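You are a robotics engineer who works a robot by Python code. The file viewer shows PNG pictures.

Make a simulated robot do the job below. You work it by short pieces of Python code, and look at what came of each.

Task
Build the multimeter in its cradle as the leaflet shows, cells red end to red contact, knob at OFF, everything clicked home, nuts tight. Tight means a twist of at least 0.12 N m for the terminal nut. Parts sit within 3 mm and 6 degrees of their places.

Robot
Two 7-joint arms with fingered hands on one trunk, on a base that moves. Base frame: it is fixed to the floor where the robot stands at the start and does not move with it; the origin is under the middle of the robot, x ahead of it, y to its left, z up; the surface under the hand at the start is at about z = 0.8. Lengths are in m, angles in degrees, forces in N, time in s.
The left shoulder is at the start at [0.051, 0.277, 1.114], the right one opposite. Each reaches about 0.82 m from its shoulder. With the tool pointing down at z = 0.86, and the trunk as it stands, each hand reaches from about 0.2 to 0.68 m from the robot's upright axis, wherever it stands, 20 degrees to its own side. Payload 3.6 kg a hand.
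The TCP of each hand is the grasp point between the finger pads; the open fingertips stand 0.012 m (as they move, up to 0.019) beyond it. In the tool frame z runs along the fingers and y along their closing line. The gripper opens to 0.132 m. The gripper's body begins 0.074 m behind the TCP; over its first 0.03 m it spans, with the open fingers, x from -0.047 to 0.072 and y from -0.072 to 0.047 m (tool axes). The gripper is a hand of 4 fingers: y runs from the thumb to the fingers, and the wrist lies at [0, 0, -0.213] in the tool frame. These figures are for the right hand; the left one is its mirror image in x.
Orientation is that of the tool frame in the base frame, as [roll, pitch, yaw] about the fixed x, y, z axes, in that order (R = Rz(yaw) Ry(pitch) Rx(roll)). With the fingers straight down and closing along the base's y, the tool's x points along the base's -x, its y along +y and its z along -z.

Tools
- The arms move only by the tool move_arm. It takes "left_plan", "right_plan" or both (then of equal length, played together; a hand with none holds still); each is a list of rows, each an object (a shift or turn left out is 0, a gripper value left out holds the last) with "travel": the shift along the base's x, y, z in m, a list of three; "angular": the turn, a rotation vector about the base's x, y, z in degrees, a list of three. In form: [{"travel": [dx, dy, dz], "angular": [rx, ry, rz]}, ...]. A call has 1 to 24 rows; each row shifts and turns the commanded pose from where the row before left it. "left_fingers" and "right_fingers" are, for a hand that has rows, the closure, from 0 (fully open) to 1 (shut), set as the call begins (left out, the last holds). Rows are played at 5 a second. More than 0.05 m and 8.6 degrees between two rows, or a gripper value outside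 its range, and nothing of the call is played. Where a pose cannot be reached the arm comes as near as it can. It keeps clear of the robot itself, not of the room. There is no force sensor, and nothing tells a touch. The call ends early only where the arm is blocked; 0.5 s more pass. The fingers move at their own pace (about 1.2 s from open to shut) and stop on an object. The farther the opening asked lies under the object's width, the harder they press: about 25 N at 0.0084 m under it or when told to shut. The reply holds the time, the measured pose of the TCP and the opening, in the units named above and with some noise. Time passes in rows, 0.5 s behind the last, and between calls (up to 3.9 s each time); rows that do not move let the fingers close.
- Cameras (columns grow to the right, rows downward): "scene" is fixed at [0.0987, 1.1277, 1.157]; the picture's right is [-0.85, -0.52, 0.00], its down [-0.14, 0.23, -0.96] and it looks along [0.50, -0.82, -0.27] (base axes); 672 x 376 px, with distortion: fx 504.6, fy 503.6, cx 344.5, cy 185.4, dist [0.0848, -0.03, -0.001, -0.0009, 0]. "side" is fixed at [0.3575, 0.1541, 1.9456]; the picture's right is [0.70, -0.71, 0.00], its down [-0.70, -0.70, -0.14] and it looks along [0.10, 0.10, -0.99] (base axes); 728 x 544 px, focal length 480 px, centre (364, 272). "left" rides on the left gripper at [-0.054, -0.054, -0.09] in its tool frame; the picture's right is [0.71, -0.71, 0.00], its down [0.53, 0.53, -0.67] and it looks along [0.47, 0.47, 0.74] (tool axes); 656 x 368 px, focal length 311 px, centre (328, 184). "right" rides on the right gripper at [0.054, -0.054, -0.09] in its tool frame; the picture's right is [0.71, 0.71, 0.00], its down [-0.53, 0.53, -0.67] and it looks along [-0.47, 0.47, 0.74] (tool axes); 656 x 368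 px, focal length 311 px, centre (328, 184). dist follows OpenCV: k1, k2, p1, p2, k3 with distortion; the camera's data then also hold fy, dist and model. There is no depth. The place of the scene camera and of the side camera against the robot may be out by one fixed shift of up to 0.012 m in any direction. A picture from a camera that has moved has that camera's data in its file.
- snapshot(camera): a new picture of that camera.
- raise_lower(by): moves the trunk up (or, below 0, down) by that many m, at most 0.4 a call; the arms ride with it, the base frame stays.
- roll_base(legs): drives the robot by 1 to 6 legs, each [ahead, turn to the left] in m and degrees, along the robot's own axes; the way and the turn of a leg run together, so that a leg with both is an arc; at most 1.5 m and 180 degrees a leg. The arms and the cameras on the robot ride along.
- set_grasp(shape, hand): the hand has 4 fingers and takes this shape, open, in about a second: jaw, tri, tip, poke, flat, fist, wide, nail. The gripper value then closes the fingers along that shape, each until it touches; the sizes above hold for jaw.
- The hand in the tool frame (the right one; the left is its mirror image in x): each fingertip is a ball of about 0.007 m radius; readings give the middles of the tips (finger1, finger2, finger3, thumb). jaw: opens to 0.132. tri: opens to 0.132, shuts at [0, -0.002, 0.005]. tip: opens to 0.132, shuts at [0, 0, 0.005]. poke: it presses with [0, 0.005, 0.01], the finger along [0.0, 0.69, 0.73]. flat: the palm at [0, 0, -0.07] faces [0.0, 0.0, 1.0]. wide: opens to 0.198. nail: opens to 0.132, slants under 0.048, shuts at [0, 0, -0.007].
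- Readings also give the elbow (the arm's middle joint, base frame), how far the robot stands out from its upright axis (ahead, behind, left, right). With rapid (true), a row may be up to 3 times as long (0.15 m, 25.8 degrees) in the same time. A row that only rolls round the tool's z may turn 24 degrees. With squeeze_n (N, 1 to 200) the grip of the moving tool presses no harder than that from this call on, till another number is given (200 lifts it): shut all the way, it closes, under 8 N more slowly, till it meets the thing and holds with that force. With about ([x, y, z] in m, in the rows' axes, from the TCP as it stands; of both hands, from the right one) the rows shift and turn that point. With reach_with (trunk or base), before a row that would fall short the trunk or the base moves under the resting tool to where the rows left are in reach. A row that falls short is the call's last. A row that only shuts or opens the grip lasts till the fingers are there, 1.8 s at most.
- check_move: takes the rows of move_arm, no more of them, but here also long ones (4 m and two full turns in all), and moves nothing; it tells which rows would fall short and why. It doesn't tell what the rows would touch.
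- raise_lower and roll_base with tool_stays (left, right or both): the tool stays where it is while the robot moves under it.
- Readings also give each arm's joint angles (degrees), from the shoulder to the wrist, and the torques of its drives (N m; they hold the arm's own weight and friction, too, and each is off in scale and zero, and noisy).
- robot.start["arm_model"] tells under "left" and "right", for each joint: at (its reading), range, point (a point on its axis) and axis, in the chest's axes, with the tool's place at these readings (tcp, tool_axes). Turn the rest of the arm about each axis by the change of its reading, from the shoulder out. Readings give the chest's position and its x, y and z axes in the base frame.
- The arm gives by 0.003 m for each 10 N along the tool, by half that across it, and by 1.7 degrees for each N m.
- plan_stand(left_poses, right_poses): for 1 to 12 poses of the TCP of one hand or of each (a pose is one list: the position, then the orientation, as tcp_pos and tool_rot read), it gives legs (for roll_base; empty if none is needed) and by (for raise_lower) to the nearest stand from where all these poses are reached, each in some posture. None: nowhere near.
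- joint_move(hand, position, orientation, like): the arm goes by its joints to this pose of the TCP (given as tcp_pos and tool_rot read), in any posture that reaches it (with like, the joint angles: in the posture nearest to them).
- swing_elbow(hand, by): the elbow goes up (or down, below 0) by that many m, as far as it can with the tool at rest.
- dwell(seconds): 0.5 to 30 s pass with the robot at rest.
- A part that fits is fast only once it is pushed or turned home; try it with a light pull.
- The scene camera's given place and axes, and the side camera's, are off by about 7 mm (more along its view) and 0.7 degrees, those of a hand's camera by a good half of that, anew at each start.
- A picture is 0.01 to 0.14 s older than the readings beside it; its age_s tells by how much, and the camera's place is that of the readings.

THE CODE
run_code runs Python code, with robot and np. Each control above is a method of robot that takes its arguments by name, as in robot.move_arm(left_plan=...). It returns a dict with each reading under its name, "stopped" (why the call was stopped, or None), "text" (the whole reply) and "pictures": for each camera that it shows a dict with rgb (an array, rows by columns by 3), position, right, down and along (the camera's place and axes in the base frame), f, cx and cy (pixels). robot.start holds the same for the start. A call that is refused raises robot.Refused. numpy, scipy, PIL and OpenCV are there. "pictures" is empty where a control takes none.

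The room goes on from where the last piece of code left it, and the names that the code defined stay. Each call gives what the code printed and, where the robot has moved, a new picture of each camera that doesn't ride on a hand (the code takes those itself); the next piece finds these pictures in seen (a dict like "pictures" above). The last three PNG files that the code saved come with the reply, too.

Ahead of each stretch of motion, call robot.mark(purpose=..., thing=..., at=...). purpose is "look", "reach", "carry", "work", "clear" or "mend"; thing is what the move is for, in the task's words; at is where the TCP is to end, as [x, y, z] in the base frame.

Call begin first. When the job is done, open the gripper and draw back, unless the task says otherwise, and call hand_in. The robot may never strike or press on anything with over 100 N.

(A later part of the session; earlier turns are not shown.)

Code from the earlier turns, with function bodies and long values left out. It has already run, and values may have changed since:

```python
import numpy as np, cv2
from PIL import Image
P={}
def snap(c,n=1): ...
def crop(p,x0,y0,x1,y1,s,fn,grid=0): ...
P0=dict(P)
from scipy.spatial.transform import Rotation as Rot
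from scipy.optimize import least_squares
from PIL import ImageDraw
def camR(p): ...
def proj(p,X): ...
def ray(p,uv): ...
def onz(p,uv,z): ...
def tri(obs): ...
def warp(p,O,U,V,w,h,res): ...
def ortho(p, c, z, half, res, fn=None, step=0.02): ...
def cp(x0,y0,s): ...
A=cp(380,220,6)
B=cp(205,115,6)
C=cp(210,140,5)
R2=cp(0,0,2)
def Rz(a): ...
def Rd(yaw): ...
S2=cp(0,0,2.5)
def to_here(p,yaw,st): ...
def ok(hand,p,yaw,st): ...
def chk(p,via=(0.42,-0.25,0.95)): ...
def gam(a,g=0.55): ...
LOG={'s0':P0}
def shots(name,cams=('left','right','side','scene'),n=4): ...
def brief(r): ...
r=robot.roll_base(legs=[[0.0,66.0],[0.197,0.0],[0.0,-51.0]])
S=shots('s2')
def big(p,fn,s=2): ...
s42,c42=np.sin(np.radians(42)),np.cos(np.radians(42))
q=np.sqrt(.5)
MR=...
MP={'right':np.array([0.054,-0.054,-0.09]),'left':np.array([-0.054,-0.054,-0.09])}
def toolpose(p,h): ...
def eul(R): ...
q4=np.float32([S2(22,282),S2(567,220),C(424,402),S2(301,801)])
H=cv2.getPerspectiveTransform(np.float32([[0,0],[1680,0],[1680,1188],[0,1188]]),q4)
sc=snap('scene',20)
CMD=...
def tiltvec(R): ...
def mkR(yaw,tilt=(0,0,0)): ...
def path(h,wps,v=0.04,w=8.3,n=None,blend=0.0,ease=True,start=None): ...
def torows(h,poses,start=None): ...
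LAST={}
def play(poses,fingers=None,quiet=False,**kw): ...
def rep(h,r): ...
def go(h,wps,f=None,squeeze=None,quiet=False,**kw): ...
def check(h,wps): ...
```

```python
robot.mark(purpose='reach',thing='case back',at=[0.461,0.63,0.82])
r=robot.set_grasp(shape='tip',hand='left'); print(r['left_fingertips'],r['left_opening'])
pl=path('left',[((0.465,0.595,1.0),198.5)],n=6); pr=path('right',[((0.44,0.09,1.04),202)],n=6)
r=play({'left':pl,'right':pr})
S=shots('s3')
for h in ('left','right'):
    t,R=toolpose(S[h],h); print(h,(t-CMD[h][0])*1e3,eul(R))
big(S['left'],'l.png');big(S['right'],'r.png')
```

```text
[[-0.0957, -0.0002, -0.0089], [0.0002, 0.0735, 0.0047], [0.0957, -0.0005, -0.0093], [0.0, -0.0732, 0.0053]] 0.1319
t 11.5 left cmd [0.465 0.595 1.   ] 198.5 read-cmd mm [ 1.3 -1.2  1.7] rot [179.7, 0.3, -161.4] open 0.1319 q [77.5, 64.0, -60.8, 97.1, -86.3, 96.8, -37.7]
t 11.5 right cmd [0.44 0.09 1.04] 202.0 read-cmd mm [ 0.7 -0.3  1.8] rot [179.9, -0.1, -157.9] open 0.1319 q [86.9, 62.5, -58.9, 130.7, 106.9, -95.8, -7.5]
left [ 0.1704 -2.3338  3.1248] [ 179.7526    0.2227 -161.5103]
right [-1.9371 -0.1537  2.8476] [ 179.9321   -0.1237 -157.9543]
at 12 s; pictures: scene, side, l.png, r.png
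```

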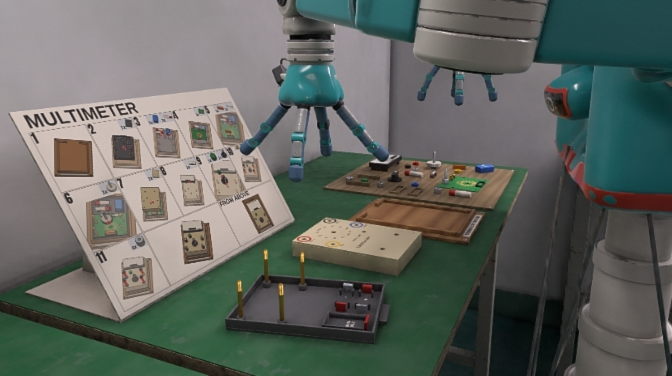

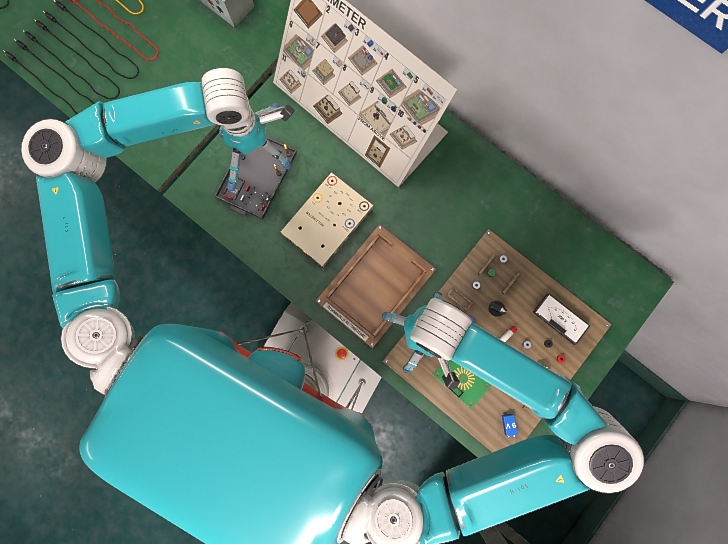

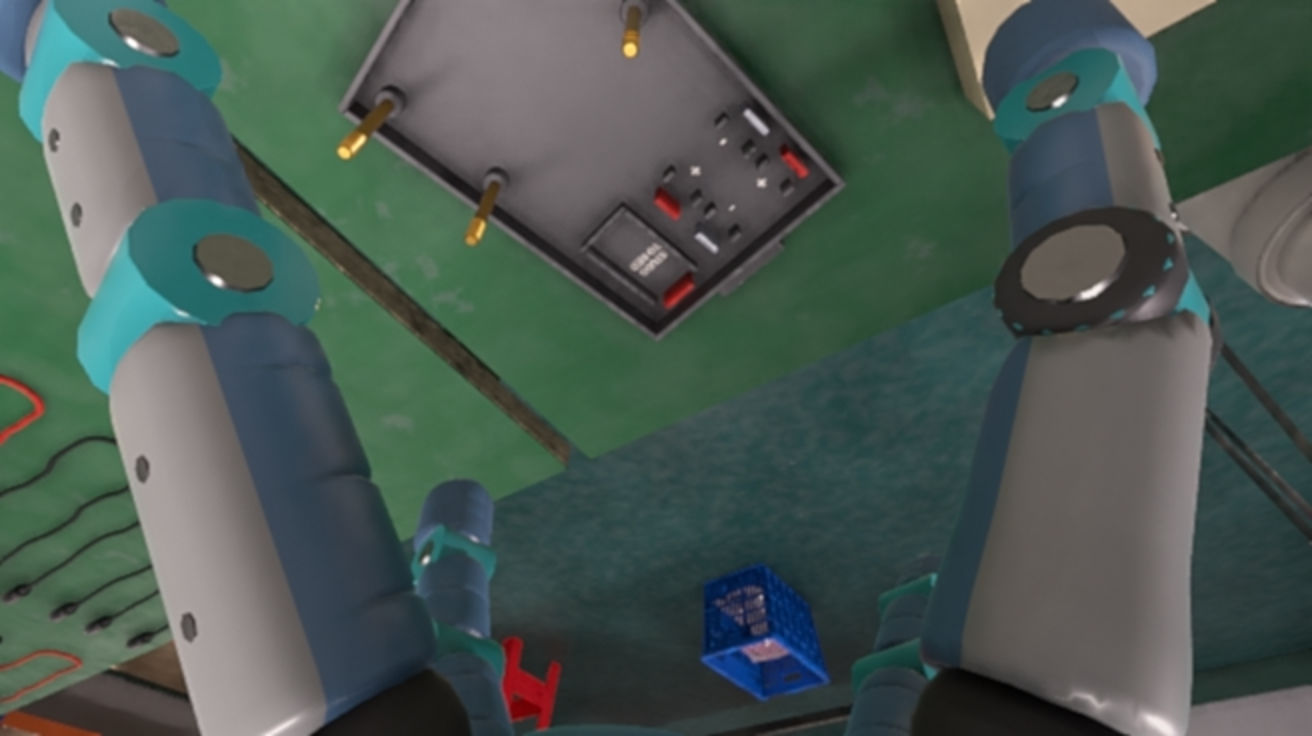

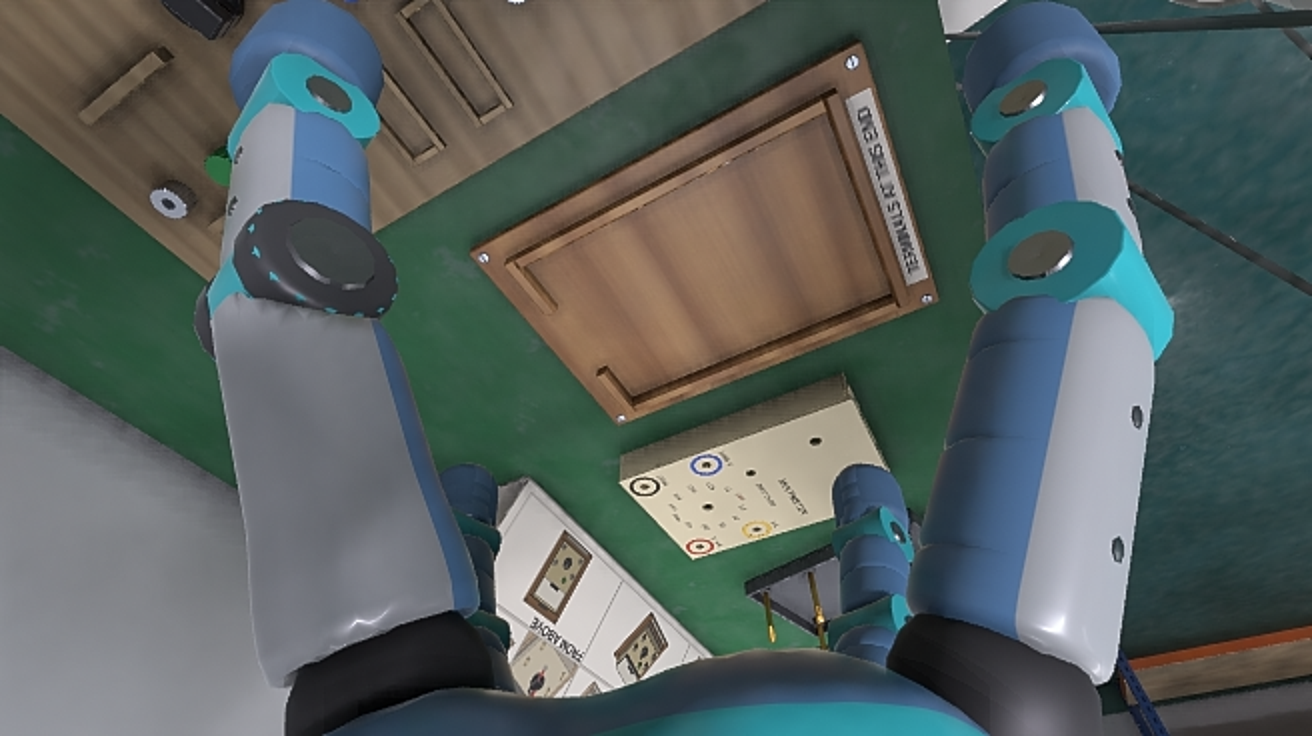

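```python
L3=LOG['s3']['left']
cs=onz(L3,[R2(845,183),R2(658,338),R2(339,109)],0.82); print(cs,(cs[0]+cs[2])/2,np.linalg.norm(cs[0]-cs[1]),np.linalg.norm(cs[1]-cs[2]),np.degrees(np.arctan2(*(cs[2]-cs[1])[[1,0]])))
pl=path('left',[((0.462,0.625,0.90),200.0)],n=5); pr=path('right',[((0.45,-0.03,0.97),210)],n=5)
r=play({'left':pl,'right':pr})
S=shots('s4')
for h in ('left','right'):
    t,R=toolpose(S[h],h); print(h,(t-CMD[h][0])*1e3,eul(R))
big(S['left'],'l.png');big(S['right'],'r.png')
print(check('left',[((0.46,0.63,0.82),200.3),((0.46,0.63,0.92),200.3),((0.50,0.42,0.92),290),((0.47,0.23,0.92),365),((0.47,0.23,0.82),365),((0.47,0.23,0.82),372)]))
```

```text
[[0.379  0.5389 0.82  ]
 [0.3342 0.6582 0.82  ]
 [0.5089 0.7249 0.82  ]] [0.4439 0.6319 0.82  ] 0.127440301653562 0.18694094866884184 20.899073053899322
t 13.0 left cmd [0.462 0.625 0.9  ] 200.0 read-cmd mm [-2.  -0.6 -0.1] rot [-179.7, 0.3, -159.9] open 0.1319 q [66.8, 64.1, -64.1, 95.4, -93.9, 86.0, -41.4]
t 13.0 right cmd [ 0.45 -0.03  0.97] 210.0 read-cmd mm [-1.8 -0.7  0.1] rot [179.8, 0.2, -149.9] open 0.1319 q [66.3, 87.9, -57.5, 141.4, 97.4, -85.3, -34.7]
left [-0.6889 -1.7951  1.1636] [-179.7754    0.3471 -159.9793]
right [-2.0213 -0.5668  1.9278] [ 179.8762    0.223  -149.9288]
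every row is in reach
at 13 s; pictures: scene, side, l.png, r.png
```

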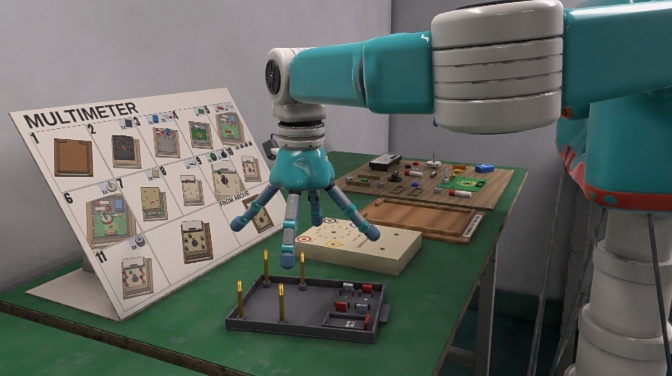

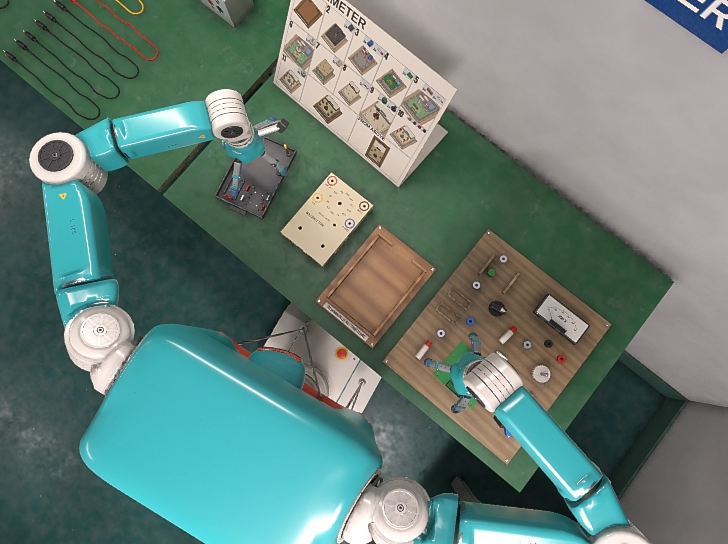

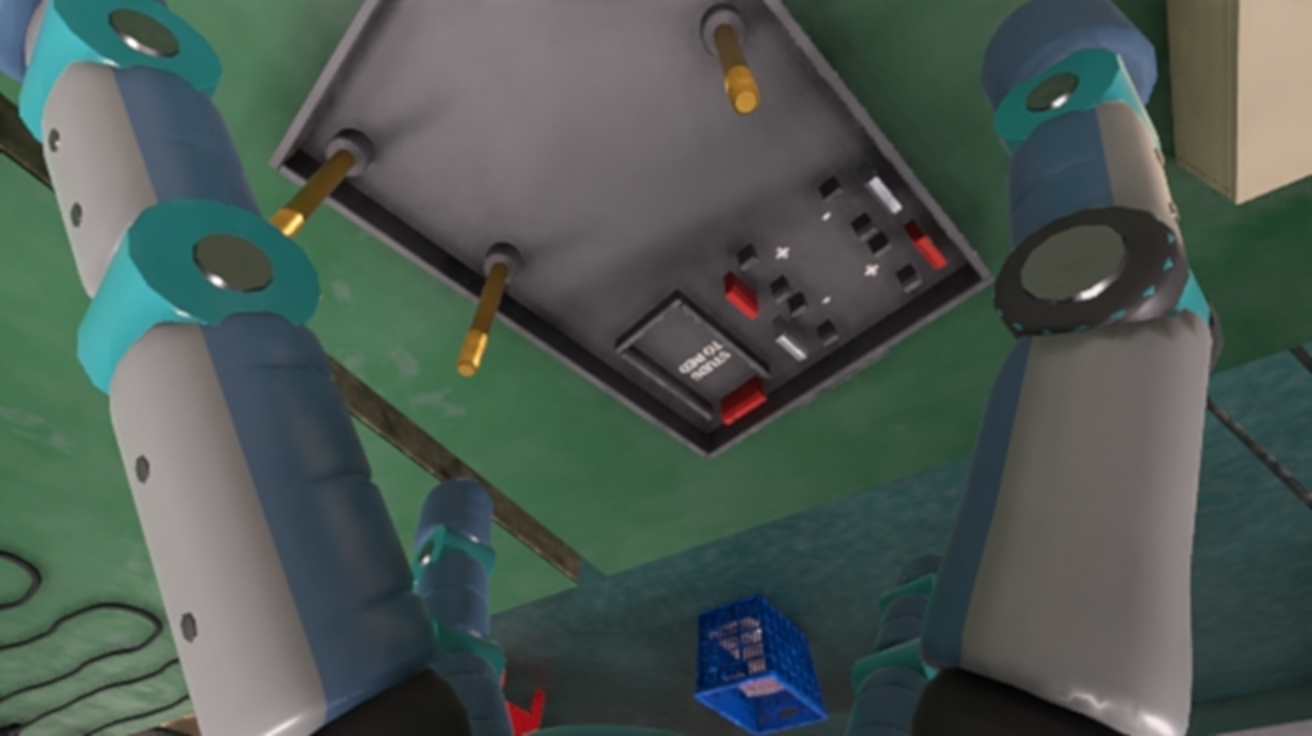

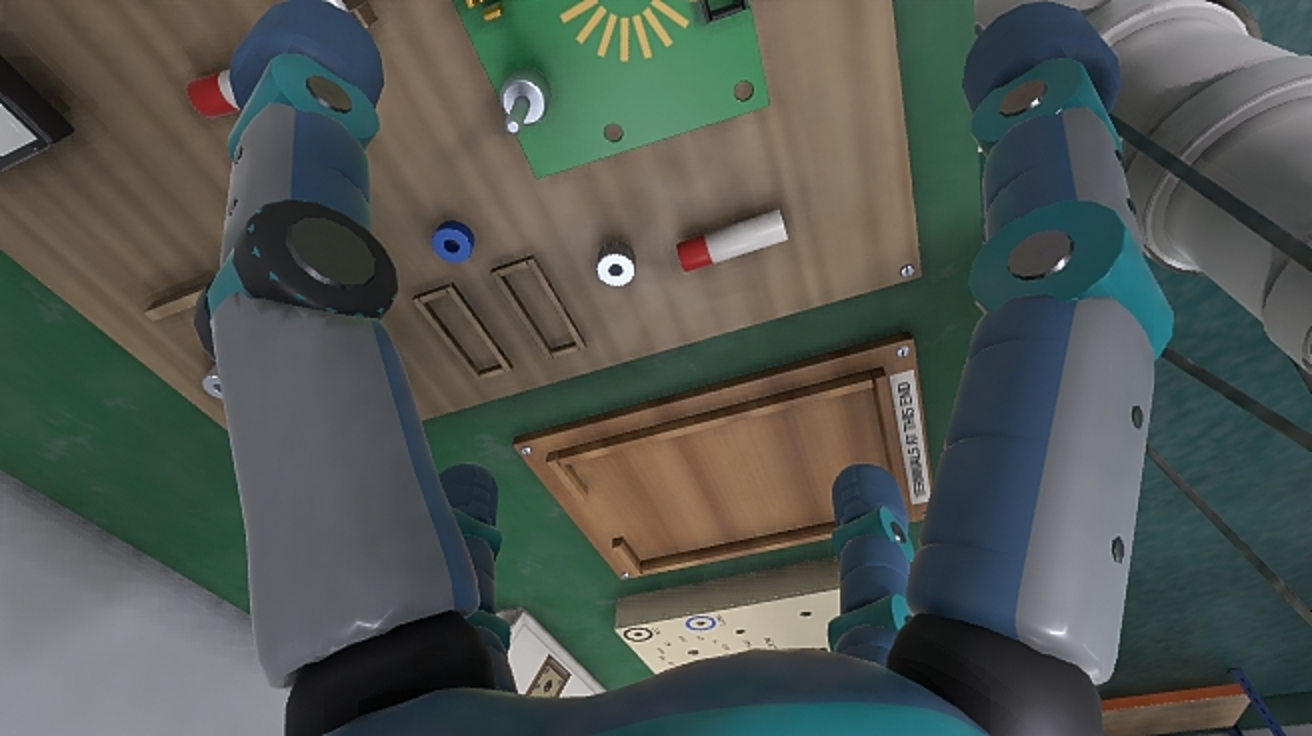

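```python
OBS={}   # (view,cam) -> {name:uv}
def add(v,c,f,**k):
    OBS.setdefault((v,c),{}).update({n:np.array(f(*x),float) for n,x in k.items()})
I=lambda x,y:(x,y)
add('s0','right',R2,tray_nl=(827,229),tray_fl=(527,498),tray_fr=(137,328),cr_nr=(865,277),cr_fr=(665,440),cr_fl=(785,507),blk=(820,549),pcb_nl=(654,189),pcb_fl=(602,244),pcb_nr=(527,82),pcb_fr=(477,151),pcb_c=(563,176),nutA=(645,312),leaf_br=(732,558))
add('s0','left',R2,cr_nl=(683,180),red=(153,150),mh_r=(457,183),mh_l=(405,266),cov_nl=(441,324),cov_fl=(116,154),post1=(118,442),post2=(99,346))
add('s2','right',R2,cr_fr=(436,83),cr_fl=(591,257),cr_nl=(862,85),blk=(623,327),blue=(677,296),red=(687,397),yel=(739,371),rot=(687,348),pot=(721,303),mh_r=(777,258),mh_l=(817,318),cov_nl=(874,320),cov_fl=(684,412),cov_fr=(598,322),leaf_br=(517,337),leaf_bl=(738,555),nutC=(153,47),post2=(771,494),post4=(813,468))
add('s3','right',R2,cr_fr=(483,258),cr_fl=(621,418),cr_nl=(926,298),cr_nr=(852,62),blk=(643,486),blue=(707,464),red=(700,546),yel=(757,529),rot=(707,507),pot=(751,473),mh_r=(815,441),cov_fr=(619,482),cov_fl=(693,559),nutC=(169,203),post2=(772,640),leaf_br=(527,478))
add('s4','right',R2,cr_fr=(526,450),cr_fl=(626,575),cr_nr=(903,352),tray_nl=(907,270),blk=(638,634),blue=(701,623),pot=(740,632),mh_r=(805,614),pcb_nl=(743,91),pcb_fl=(613,132),nutA=(616,269))
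add('s2','left',R2,case_nr=(662,49),case_nl=(541,204))
add('s3','left',R2,case_nr=(846,183),case_nl=(658,338),case_fl=(338,109),post1=(345,152),post3=(473,238),post4=(631,49))
add('s4','left',R2,case_nr=(992,276),case_nl=(709,458),case_fl=(269,164),post3=(468,368),post4=(745,99),cov_nl=(1238,204))
add('s0','side',A,tray_nl=(40,848),tray_fl=(652,77),tray_fr=(1363,630),pcb_nl=(346,924),pcb_fl=(442,817),pcb_nr=(543,1102),pcb_fr=(637,994),pcb_c=(498,950),nutA=(366,680),nutC=(741,233))
add('s0','side',B,cr_nr=(1003,1377),cr_nl=(684,1114),cr_fr=(1364,926),cr_fl=(1049,676),red=(763,396),blk=(955,547),yel=(676,497),blue=(867,651),rot=(807,530),pot=(777,660),post1=(254,80),post2=(480,180),post3=(192,197),post4=(419,300),leaf_br=(1162,432),cov_fl=(758,344),case_nl=(62,487))
add('s0','scene',C,tray_nl=(1402,336),tray_fl=(586,233),cr_nr=(1360,363),cr_nl=(1277,497),cr_fr=(848,293),red=(470,495),blk=(598,403),yel=(614,520),blue=(732,424),rot=(617,460),pot=(769,458),mh_r=(933,472),mh_l=(862,544),post1=(146,703),post2=(277,548),post3=(354,718),post4=(461,562),leaf_br=(424,402),cov_nl=(940,598),cov_fl=(411,503),cov_fr=(581,386),case_nr=(875,720),case_nl=(822,966),case_fl=(76,895))
add('s0','scene',S2,leaf_bl=(301,801))
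# enlarged views of the fingertips
crop(LOG['s4']['scene'],220,190,400,280,8,'a.png',10)
crop(LOG['s3']['scene'],230,70,510,190,6,'b.png',10)
crop(LOG['s2']['scene'],300,30,460,90,9,'c.png',10)
```

```text
at 13 s; pictures: a.png, b.png, c.png
```

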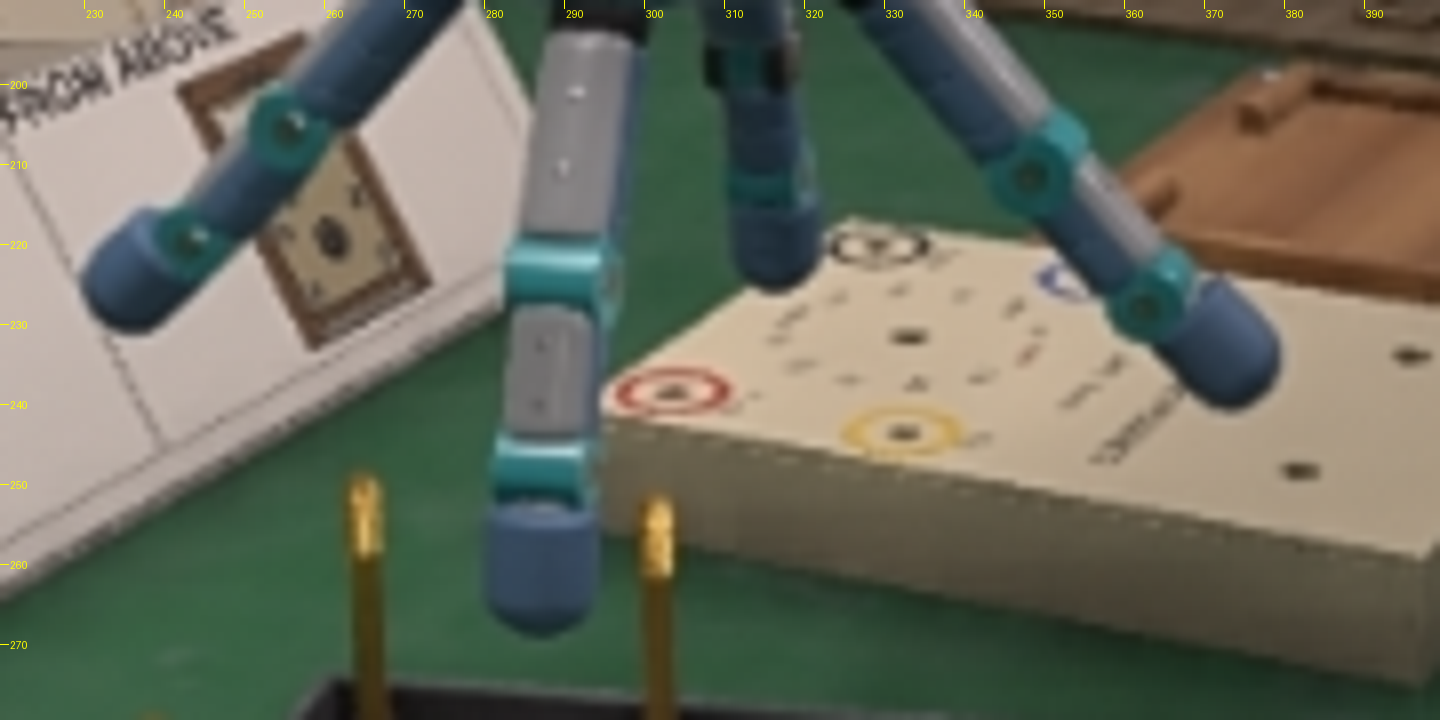

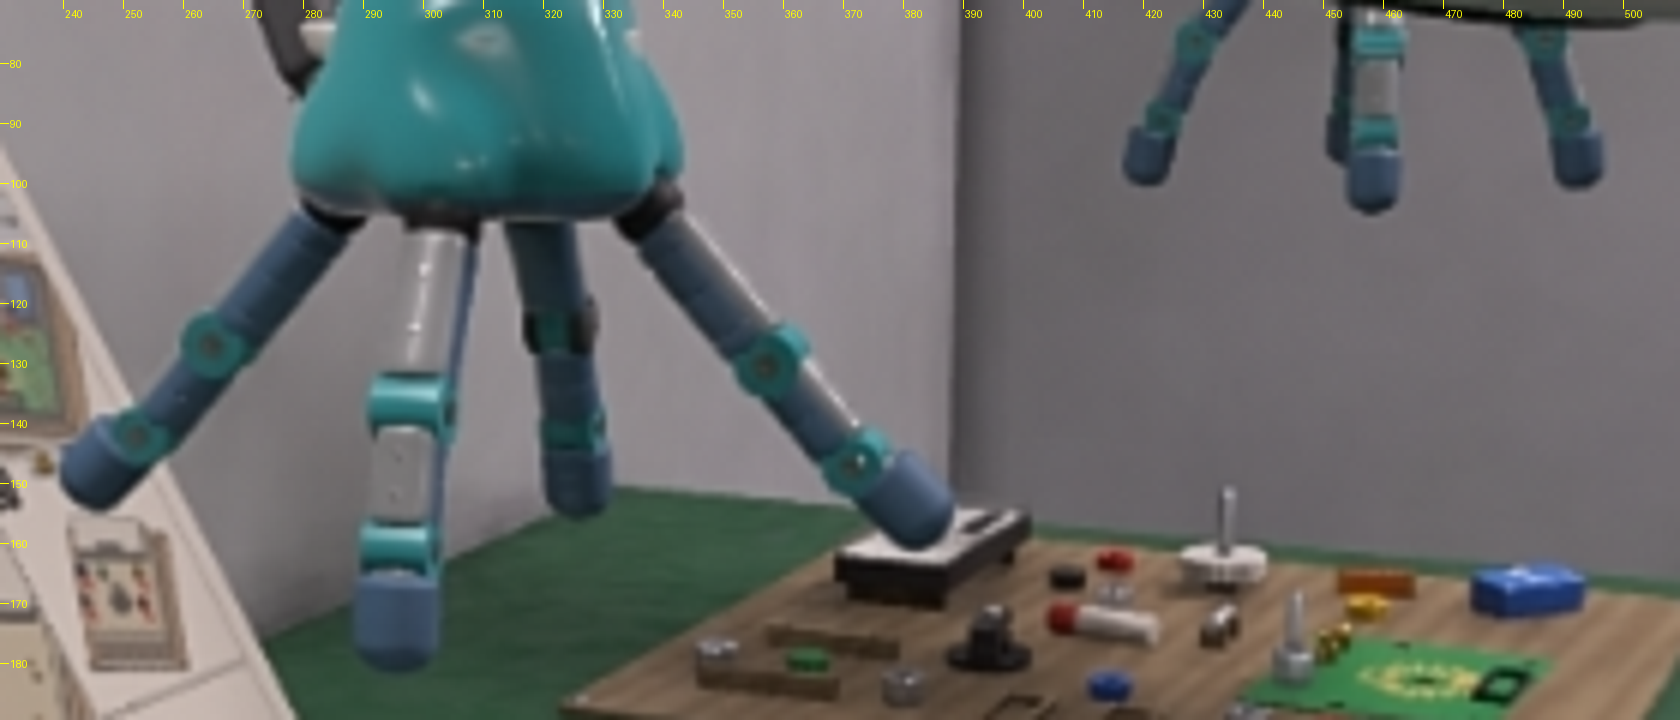

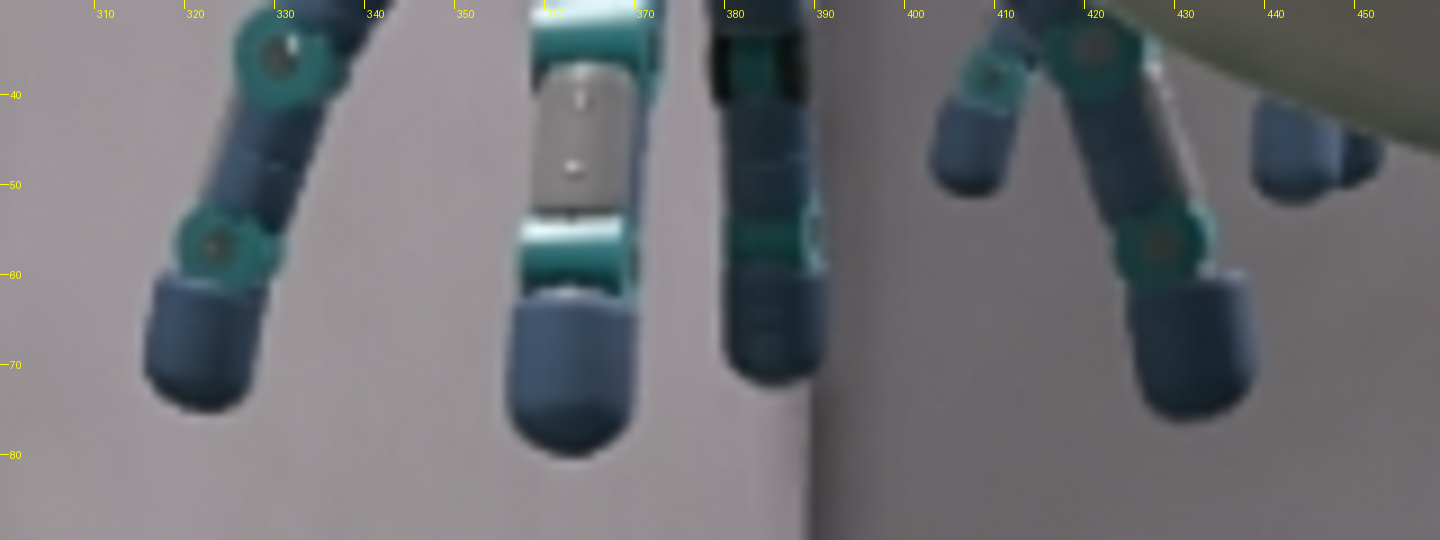

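```python
READ={('s0','left'):([0.4098,0.2456,1.0707],[180,0,179.9]),('s0','right'):([0.3428,-0.0914,1.0941],[-180,-0.1,-180]),
('s2','left'):([0.4037,0.5291,1.1215],[179.9,-0.2,-164.1]),('s2','right'):([0.4328,0.1847,1.1455],[180,-0.1,-164.0]),
('s3','left'):([0.4663,0.5938,1.0017],[179.7,0.3,-161.4]),('s3','right'):([0.4407,0.0897,1.0418],[179.9,-0.1,-157.9]),
('s4','left'):([0.460,0.6244,0.8999],[-179.7,0.3,-159.9]),('s4','right'):([0.4482,-0.0307,0.9701],[179.8,0.2,-149.9])}
TIPS={}
def shots(name,cams=('left','right','side','scene'),n=4):
    LOG[name]={c:snap(c,n) for c in cams}
    r=LAST['r']
    for h in ('left','right'):
        READ[(name,h)]=(r[h+'_tcp_pos'],r[h+'_tool_rot']); TIPS[(name,h)]=np.array(r[h+'_fingertips'])
    LOG[name]['cmd']={h:[CMD[h][0].copy(),CMD[h][1].copy(),CMD[h][2]] for h in CMD}; LOG[name]['r']={k:v for k,v in r.items() if k!='pictures'}
    return LOG[name]
def hpose(v,h):
    t,R=toolpose(LOG[v][h],h)
    t=t+R@[0,0,0.001]
    if (v,h) in READ:
        t=(t+np.array(READ[(v,h)][0]))/2
        R2_=Rot.from_euler('xyz',READ[(v,h)][1],degrees=True).as_matrix()
        R=Rot.from_rotvec(0.4*Rot.from_matrix(R2_@R.T).as_rotvec()).as_matrix()@R
    return t,R
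rv=lambda d:Rot.from_rotvec(d,degrees=True).as_matrix()
def mkcam(p,pos,R):
    o=dict(p); o['position']=pos; o['right'],o['down'],o['along']=R.T; return o
JL=np.array([[-0.0732,0,0.005],[0,0.0732,0.005],[0.0732,0,0.005],[0,-0.0732,0.005]]); TL=JL.copy(); TL[0]=[-0.0957,0,-0.009];TL[2]=[0.0957,0,-0.009]
JR=JL*[-1,1,1]
a8=cp(220,190,8);b6=cp(230,70,6);c9=cp(300,30,9)
FOBS=[('s4','left','scene',TL[i],a8(*u)) for i,u in {0:(134,283),1:(541,579),3:(774,248),2:(1229,358)}.items()]
FOBS+=[('s3','left','scene',TL[i],b6(*u)) for i,u in {0:(98,473),1:(396,630),3:(577,486),2:(914,511)}.items()]
FOBS+=[('s3','right','scene',JR[i],b6(*u)) for i,u in {2:(1147,162),1:(1372,188),0:(1579,164)}.items()]
FOBS+=[('s2','left','scene',JL[i],c9(*u)) for i,u in {0:(200,357),1:(570,393),3:(774,334),2:(1193,360)}.items()]
FOBS+=[('s2','right','scene',JR[i],c9(*u)) for i,u in {2:(968,160),1:(1293,165)}.items()]
CAL={c:np.zeros(6) for c in ('left','right','side','scene')}; DV={}; PT={}
def tpose(v,h,dv=None):
    t,R=hpose(v,h); d=(DV if dv is None else dv).get((v,h),np.zeros(6))
    return t+d[:3]*1e-3, rv(d[3:])@R
def camat(h,t,R,p=None,cal=None):
    c=(cal or CAL)[h]
    return mkcam(p if p is not None else P0[h],t+R@(MP[h]+c[:3]*1e-3),R@rv(c[3:])@MR[h])
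def cam(v,c,cal=None,dv=None):
    p=LOG[v][c]
    if c in('side','scene'):
        k=(cal or CAL)[c]; return mkcam(p,p['position']+k[:3]*1e-3,rv(k[3:])@camR(p))
    return camat(c,*tpose(v,c,dv),p=p,cal=cal)
HOBS=[]; EXTRA=[]
def BA(verbose=True):
    from collections import Counter
    cnt=Counter(n for o in OBS.values() for n in o); names=[n for n in cnt if cnt[n]>=2]
    for n in names:
        if n not in PT: PT[n]=tri([(cam(*k),o[n]) for k,o in OBS.items() if n in o])[0]
    views=[k for k in OBS if k[1] in('left','right')]; cs=list(CAL)
    HP={k:hpose(*k) for k in set(views)|{(f[0],f[1]) for f in FOBS}}
    x0=np.concatenate([CAL[c] for c in cs]+[DV.get(k,np.zeros(6)) for k in views]+[PT[n]*1e3 for n in names])
    idx={k:[n for n in o if n in names] for k,o in OBS.items()}
    def un(x):
        cal={c:x[6*i:6*i+6] for i,c in enumerate(cs)}; dv={k:x[24+6*i:30+6*i] for i,k in enumerate(views)}
        b=24+6*len(views); return cal,dv,{n:x[b+3*i:b+3*i+3]*1e-3 for i,n in enumerate(names)}
    def f(x,det=False):
        cal,dv,pt=un(x); res=[]; D={}
        tp={k:(t+dv.get(k,np.zeros(6))[:3]*1e-3,rv(dv.get(k,np.zeros(6))[3:])@R) for k,(t,R) in HP.items()}
        fx={c:cam('s0',c,cal) for c in('side','scene')}
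        for k,o in OBS.items():
            if not idx[k]: continue
            c=fx[k[1]] if k[1] in fx else camat(k[1],*tp[k],cal=cal)
            e=proj(c,[pt[n] for n in idx[k]])-np.array([o[n] for n in idx[k]]); res.append(e.ravel()/0.4); D[k]=dict(zip(idx[k],np.round(e,1)))
        for i,(v,h,c,X,uv) in enumerate(FOBS):
            t,R=tp[(v,h)]; e=proj(fx[c],t+R@X)-uv; res.append(e/0.8); D.setdefault('fing',{})[i]=np.round(e,1)
        for i,(h,X,uv,sg) in enumerate(HOBS):
            e=proj(camat(h,np.zeros(3),np.eye(3),cal=cal),X)-uv; res.append(e/sg); D.setdefault('own',{})[i]=np.round(e,1)
        for g in EXTRA: res.append(np.atleast_1d(g(pt)))
        for c in cs: res.append(cal[c]/([3]*3+[.4]*3 if c in('left','right') else [10]*3+[.7]*3))
        for k in views: res.append(dv[k]/[.6,.6,.5,.06,.06,.06])
        return D if det else np.concatenate(res)
    s=least_squares(f,x0,loss='soft_l1',f_scale=2,method='trf',max_nfev=25)
    cal,dv,pt=un(s.x); CAL.update(cal); DV.update(dv); PT.update(pt)
    sd=np.sqrt(np.diag(np.linalg.pinv(s.jac.T@s.jac)))
    print('cost',round(s.cost,1),'dof',len(s.fun)-len(x0))
    for i,c in enumerate(cs): print(c,np.round(cal[c],2),'+-',np.round(sd[6*i:6*i+6],2))
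    if verbose:
        for k,d in f(s.x,True).items(): print(k,np.round(dv[k],2) if k in dv else '',{n:tuple(map(float,e)) for n,e in d.items() if np.abs(e).max()>0.8})
BA()
for n in PT: print(n,PT[n])
```

```text
cost 75.7 dof 200
left [-3.26 -1.97  2.37 -0.12 -0.05  0.22] +- [0.88 1.55 0.81 0.14 0.17 0.12]
right [ 0.2  -5.64 -3.49 -0.09 -0.02 -0.27] +- [1.2  1.71 1.13 0.13 0.16 0.12]
side [-2.91  2.64  0.26 -0.19  0.23  0.69] +- [6.15 4.96 2.35 0.24 0.32 0.11]
scene [-11.65   9.98  -5.22   0.35  -0.58  -0.76] +- [1.89 1.55 1.67 0.1  0.16 0.1 ]
('s0', 'right') [ 0.03  0.55  0.19  0.04 -0.01 -0.01] {'blk': (-0.9, 0.0)}
('s0', 'left') [ 0.32  0.61  0.04  0.07 -0.01  0.  ] {}
('s2', 'right') [ 0.11  0.31 -0.08  0.    0.02  0.01] {'leaf_bl': (0.4, -1.1)}
('s3', 'right') [ 0.26 -0.44  0.1  -0.   -0.   -0.03] {}
('s4', 'right') [ 0.5  -0.18 -0.34 -0.03 -0.03  0.04] {}
('s2', 'left') [ 0.42 -0.65 -0.12 -0.04 -0.03  0.  ] {}
('s3', 'left') [-0.32 -0.7   0.36  0.    0.02  0.02] {}
('s4', 'left') [ 0.65  0.2   2.23 -0.03 -0.01 -0.04] {}
('s0', 'side')  {'case_nl': (-1.0, -0.2)}
('s0', 'scene')  {'cr_fr': (-1.1, 0.5)}
fing  {0: (-0.9, 0.8), 3: (1.3, 0.1), 4: (-1.3, 0.9), 5: (0.1, 1.0), 7: (1.1, 0.0), 16: (0.5, -1.0)}
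tray_nl [0.3556 0.0849 0.8056]
tray_fl [0.7473 0.127  0.8081]
tray_fr [ 0.7859 -0.2213  0.8076]
cr_nr [0.3582 0.1366 0.8081]
cr_fr [0.5865 0.1608 0.8095]
cr_fl [0.5692 0.3218 0.8093]
blk [0.5757 0.3827 0.8288]
pcb_nl [ 0.4197 -0.0194  0.8065]
pcb_fl [ 0.4746 -0.0167  0.8068]
pcb_nr [ 0.4257 -0.1194  0.8054]
pcb_fr [ 0.4808 -0.1164  0.8065]
pcb_c [ 0.455  -0.0677  0.8066]
nutA [0.4908 0.0419 0.8159]
leaf_br [0.6743 0.3616 0.806 ]
cr_nl [0.3412 0.2977 0.8079]
red [0.5649 0.4819 0.829 ]
mh_r [0.4373 0.3826 0.8281]
mh_l [0.4298 0.4528 0.828 ]
cov_nl [0.3894 0.4777 0.8275]
cov_fl [0.578  0.4984 0.8294]
post1 [0.5046 0.7064 0.8629]
post2 [0.5393 0.6126 0.8631]
blue [0.5209 0.3768 0.8284]
yel [0.5102 0.4759 0.8285]
rot [0.5387 0.429  0.8287]
pot [0.4927 0.4    0.8286]
cov_fr [0.5917 0.3692 0.8288]
leaf_bl [0.6416 0.7812 0.8077]
nutC [0.724  0.0599 0.8162]
post4 [0.4882 0.5936 0.8626]
case_nr [0.3819 0.5391 0.8144]
case_nl [0.3365 0.6595 0.8147]
case_fl [0.5135 0.7256 0.8164]
post3 [0.4535 0.6866 0.8629]
at 13 s; pictures: none, as the robot has not moved
```

```python
def sheet(items,fn,s=6,cols=4,r=None):
    tiles=[]
    for p,(x0,y0,x1,y1),marks,lab in items:
        a=np.pad(p['rgb'],((200,200),(200,200),(0,0)))[y0+200:y1+200,x0+200:x1+200]
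        k=s if r is None else r/(x1-x0)
        im=Image.fromarray(a).resize((int((x1-x0)*k),int((y1-y0)*k)),Image.BICUBIC); d=ImageDraw.Draw(im)
        for m in marks:
            m=(np.atleast_2d(m)-[x0,y0]+.5)*k-.5
            if len(m)==1: u,v=m[0]; d.line([(u-5,v),(u+5,v)],fill='magenta'); d.line([(u,v-5),(u,v+5)],fill='magenta')
            else:
                for u,v in m: d.ellipse([u-.8,v-.8,u+.8,v+.8],fill='magenta')
        d.text((3,3),'%s (%d,%d) x%.1f'%(lab,x0,y0,k),fill='yellow'); tiles.append(im)
    w=max(t.width for t in tiles);h=max(t.height for t in tiles)
    out=Image.new('RGB',(w*min(cols,len(tiles)),h*((len(tiles)-1)//cols+1)))
    for i,t in enumerate(tiles): out.paste(t,((i%cols)*w,(i//cols)*h))
    out.save(fn)
def ball(c,X,r,n=48):
    d=X-c['position']; L=np.linalg.norm(d); d=d/L; a=np.cross(d,[0.3,0.5,0.8]); a/=np.linalg.norm(a); b=np.cross(d,a)
    t=np.linspace(0,2*np.pi,n,endpoint=False); rr=r*np.sqrt(1-(r/L)**2)
    return proj(c,X-d*r*r/L+rr*(np.outer(np.cos(t),a)+np.outer(np.sin(t),b)))
def tipsheet(fn):
    it=[]
    for h,v,T in [('left','s2',JL),('right','s3',JR)]:
        c=camat(h,np.zeros(3),np.eye(3))
        for X in T:
            u=proj(c,X); w=60 if u[1]<100 else 30
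            it.append((LOG[v][h],(int(u[0])-w,int(u[1])-w,int(u[0])+w,int(u[1])+w),[u,ball(c,X,0.007)],h))
    sheet(it,fn,r=420)
tipsheet('a.png')
```

```text
at 13 s; pictures: a.png
```

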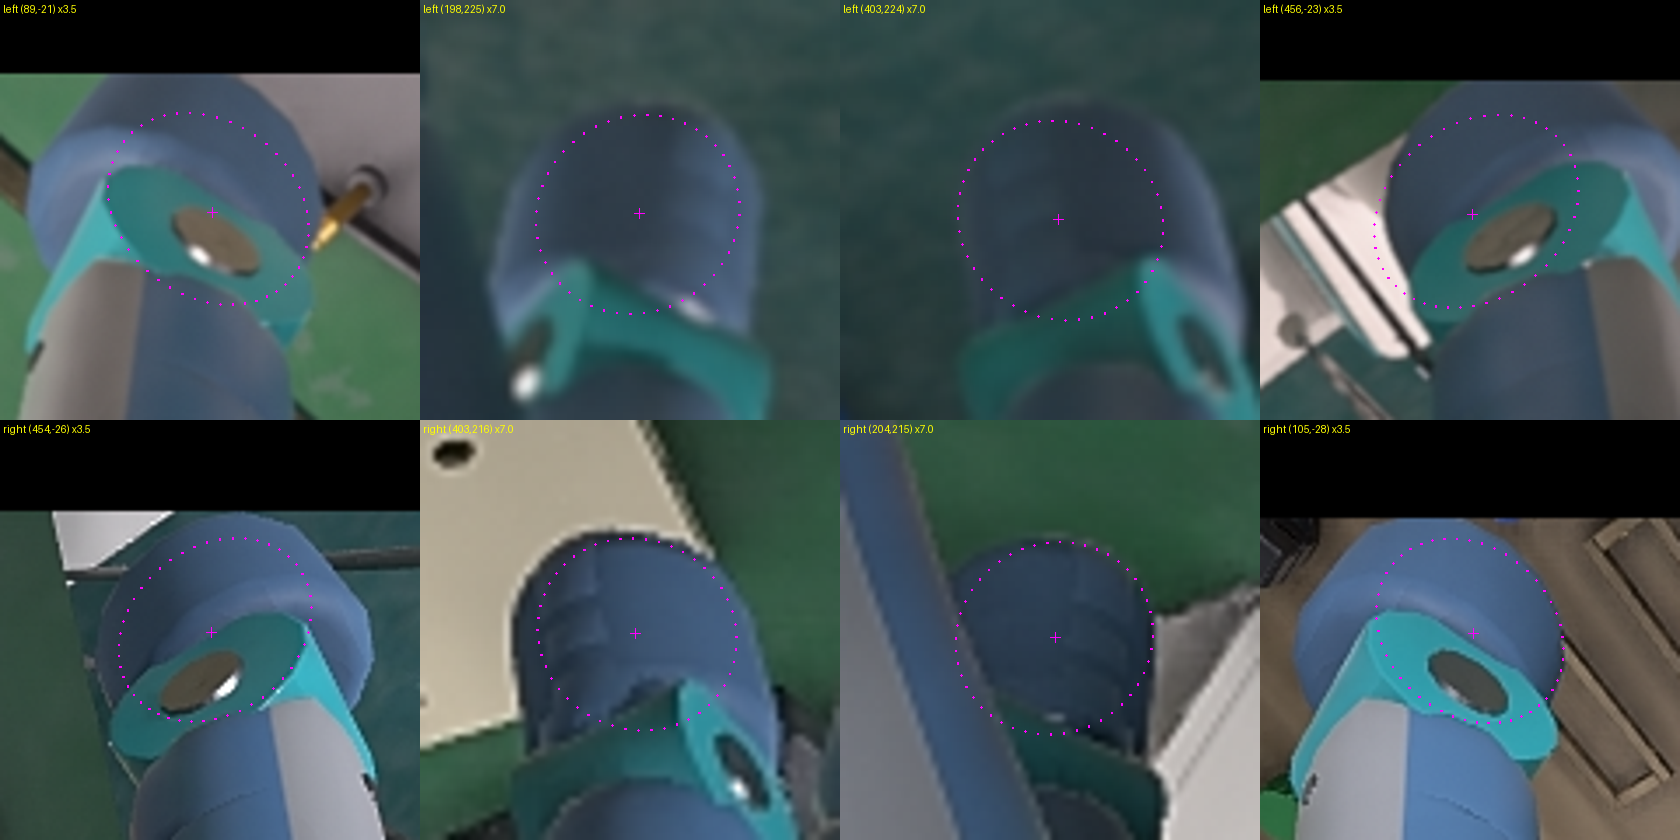

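```python
PT['gD']=np.array([0.0712,0.0075,-0.009]);PT['gP']=np.array([0.062,0.008,-0.036])
def disc(n,e,t): return lambda pt: pt[n][0]*np.array(e+(0,))+pt[n][1]*np.array(t+(0,))+[0,0,pt[n][2]]
HOBS[:]=[('left',disc('gD',(-1,0),(0,-1)),(150.1,47.5),.8),('left',disc('gD',(0,-1),(-1,0)),(527.4,44.4),.8),
('left',disc('gD',(0,1),(-1,0)),(213.7,274.9),.8),('left',disc('gD',(1,0),(0,-1)),(454.9,274.0),.8),
('left',disc('gP',(-1,0),(0,-1)),R2(289,269),1.),('left',disc('gP',(0,-1),(-1,0)),R2(1071,261),1.),
('right',disc('gD',(1,0),(0,-1)),(511.4,48.8),1.),('right',disc('gD',(0,-1),(1,0)),(164.1,46.2),1.),('right',disc('gD',(0,1),(1,0)),(448.3,265.3),1.),
('right',disc('gP',(1,0),(0,-1)),R2(1042,254),1.5),('right',disc('gP',(0,-1),(1,0)),R2(330,251),1.5),
('left',JL[1],cp(198,225,7)(218,214),1.5),('left',JL[2],cp(403,224,7)(238,214),1.5),('right',JR[1],cp(403,216,7)(204,224),1.5),('right',JR[2],cp(204,215,7)(199,230),1.5)]
FOBS+=[('s2','left','scene',disc('gD',(-1,0),(0,1)),c9(217,246)),('s2','left','scene',disc('gP',(-1,0),(0,1)),c9(279,57)),('s2','left','scene',disc('gD',(1,0),(0,1)),c9(1160,243)),('s2','left','scene',disc('gP',(1,0),(0,1)),c9(1095,47))]
def BA(verbose=True):
    from collections import Counter
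    cnt=Counter(n for o in OBS.values() for n in o); names=[n for n in cnt if cnt[n]>=2]
    for n in names:
        if n not in PT: PT[n]=tri([(cam(*k),o[n]) for k,o in OBS.items() if n in o])[0]
    names+=['gD','gP']
    views=[k for k in OBS if k[1] in('left','right')]; cs=list(CAL)
    HP={k:hpose(*k) for k in set(views)|{(f[0],f[1]) for f in FOBS}}
    x0=np.concatenate([CAL[c] for c in cs]+[DV.get(k,np.zeros(6)) for k in views]+[PT[n]*1e3 for n in names])
    idx={k:[n for n in o if n in names] for k,o in OBS.items()}
    def un(x):
        cal={c:x[6*i:6*i+6] for i,c in enumerate(cs)}; dv={k:x[24+6*i:30+6*i] for i,k in enumerate(views)}
        b=24+6*len(views); return cal,dv,{n:x[b+3*i:b+3*i+3]*1e-3 for i,n in enumerate(names)}
    def f(x,det=False):
        cal,dv,pt=un(x); res=[]; D={}
        tp={k:(t+dv.get(k,np.zeros(6))[:3]*1e-3,rv(dv.get(k,np.zeros(6))[3:])@R) for k,(t,R) in HP.items()}
        fx={c:cam('s0',c,cal) for c in('side','scene')}; own={h:camat(h,np.zeros(3),np.eye(3),cal=cal) for h in('left','right')}
        for k,o in OBS.items():
            if not idx[k]: continue
            c=fx[k[1]] if k[1] in fx else camat(k[1],*tp[k],cal=cal)
            e=proj(c,[pt[n] for n in idx[k]])-np.array([o[n] for n in idx[k]]); res.append(e.ravel()/0.4)
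            if det: D[k]=dict(zip(idx[k],np.round(e,1)))
        for i,(v,h,c,X,uv) in enumerate(FOBS):
            t,R=tp[(v,h)]; e=proj(fx[c],t+R@(X(pt) if callable(X) else X))-uv; res.append(e/(0.5 if callable(X) else 1.0)); D.setdefault('fing',{})[i]=np.round(e,1)
        for i,(h,X,uv,sg) in enumerate(HOBS):
            e=proj(own[h],X(pt) if callable(X) else X)-uv; res.append(e/sg); D.setdefault('own',{})[i]=np.round(e,1)
        for g in EXTRA: res.append(np.atleast_1d(g(pt)))
        for c in cs: res.append(cal[c]/([3]*3+[.4]*3 if c in('left','right') else [10]*3+[.7]*3))
        for k in views: res.append(dv[k]/[.6,.6,.5,.06,.06,.06])
        return D if det else np.concatenate(res)
    s=least_squares(f,x0,loss='soft_l1',f_scale=2,method='trf',max_nfev=15)
    cal,dv,pt=un(s.x); CAL.update(cal); DV.update(dv); PT.update(pt)
    sd=np.sqrt(np.diag(np.linalg.pinv(s.jac.T@s.jac)))
    print('cost',round(s.cost,1),'dof',len(s.fun)-len(x0))
    for i,c in enumerate(cs): print(c,np.round(cal[c],2),'+-',np.round(sd[6*i:6*i+6],2))
    if verbose:
        for k,d in f(s.x,True).items(): print(k,np.round(dv[k],2) if k in dv else '',{n:tuple(map(float,e)) for n,e in d.items() if np.abs(e).max()>0.8})
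# level table: equal heights
def level(ns,sg=0.0002): return lambda pt:(np.array([pt[n][2] for n in ns])-np.mean([pt[n][2] for n in ns]))/sg
EXTRA[:]=[level(['cr_nr','cr_fr','cr_fl','cr_nl']),level(['tray_nl','tray_fl','tray_fr']),level(['blk','red','blue','yel','rot','pot','mh_r','mh_l']),level(['post1','post2','post3','post4'],0.0004),level(['case_nr','case_nl','case_fl'],0.0004)]
BA()
for n in PT: print(n,PT[n])
tipsheet('a.png')
```

```text
cost 69.6 dof 254
left [-3.59 -0.18  2.72  0.04  0.25  0.27] +- [0.31 0.3  0.42 0.1  0.1  0.08]
right [ 1.01 -5.55 -3.53 -0.08  0.24 -0.25] +- [0.33 0.28 0.47 0.08 0.08 0.07]
side [-4.85  3.51  1.93 -0.23  0.27  0.64] +- [5.98 4.64 1.95 0.22 0.31 0.07]
scene [-14.35  14.43  -3.26   0.32  -0.19  -0.68] +- [1.5  1.27 1.33 0.08 0.09 0.09]
('s0', 'right') [-0.05  0.12  0.17  0.01 -0.01 -0.03] {}
('s0', 'left') [-0.17 -0.01  0.09  0.06  0.    0.02] {}
('s2', 'right') [ 0.22  0.65  0.05  0.01  0.01 -0.  ] {'leaf_bl': (0.4, -1.2)}
('s3', 'right') [ 0.07 -0.22  0.01 -0.    0.01 -0.03] {}
('s4', 'right') [-0.04 -0.15 -0.45 -0.03 -0.01  0.04] {}
('s2', 'left') [ 0.36 -0.33 -0.05 -0.02 -0.03  0.  ] {}
('s3', 'left') [-0.43 -0.39 -0.41 -0.    0.03  0.02] {}
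('s4', 'left') [ 0.09  0.33  0.63 -0.03  0.01 -0.03] {}
('s0', 'side')  {'case_nl': (-1.0, -0.1)}
('s0', 'scene')  {'cr_fr': (-0.9, 0.4)}
fing  {3: (0.9, -0.1), 11: (1.1, -0.2), 14: (-0.9, 0.0), 16: (0.5, -1.0)}
own  {0: (-0.9, -0.4), 1: (-1.3, 0.4), 5: (1.4, 1.0), 8: (0.2, 0.9), 9: (-2.2, -0.9), 10: (-1.0, 0.0), 11: (1.6, -0.8), 12: (-0.1, -1.0)}
tray_nl [0.3532 0.0846 0.8045]
tray_fl [0.7465 0.1269 0.8045]
tray_fr [ 0.7844 -0.2226  0.8045]
cr_nr [0.3558 0.1365 0.8069]
cr_fr [0.5849 0.1608 0.8069]
cr_fl [0.5675 0.3222 0.8069]
blk [0.5742 0.3836 0.8261]
pcb_nl [ 0.4173 -0.02    0.8052]
pcb_fl [ 0.4724 -0.0173  0.8053]
pcb_nr [ 0.4228 -0.1201  0.8056]
pcb_fr [ 0.4778 -0.1171  0.8063]
pcb_c [ 0.4522 -0.0684  0.8062]
nutA [0.4887 0.0415 0.8143]
leaf_br [0.6734 0.3625 0.8025]
cr_nl [0.3387 0.2981 0.8069]
red [0.5634 0.4832 0.8261]
mh_r [0.4353 0.3834 0.8261]
mh_l [0.4277 0.4538 0.8261]
cov_nl [0.3872 0.4785 0.8259]
cov_fl [0.5766 0.4997 0.8264]
post1 [0.5032 0.7083 0.8602]
post2 [0.5379 0.6142 0.8603]
blue [0.5192 0.3775 0.8261]
yel [0.5084 0.477  0.8261]
rot [0.5371 0.43   0.8261]
pot [0.4909 0.4009 0.8261]
cov_fr [0.5904 0.3701 0.8259]
leaf_bl [0.6407 0.7838 0.8036]
nutC [0.7216 0.0593 0.8149]
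post4 [0.4867 0.595  0.8603]
case_nr [0.3795 0.54   0.8126]
case_nl [0.334  0.661  0.8127]
case_fl [0.5119 0.7276 0.8129]
post3 [0.4519 0.6884 0.8604]
gD [ 0.0695  0.0068 -0.0112]
gP [ 0.0592  0.0074 -0.0377]
at 13 s; pictures: a.png
```

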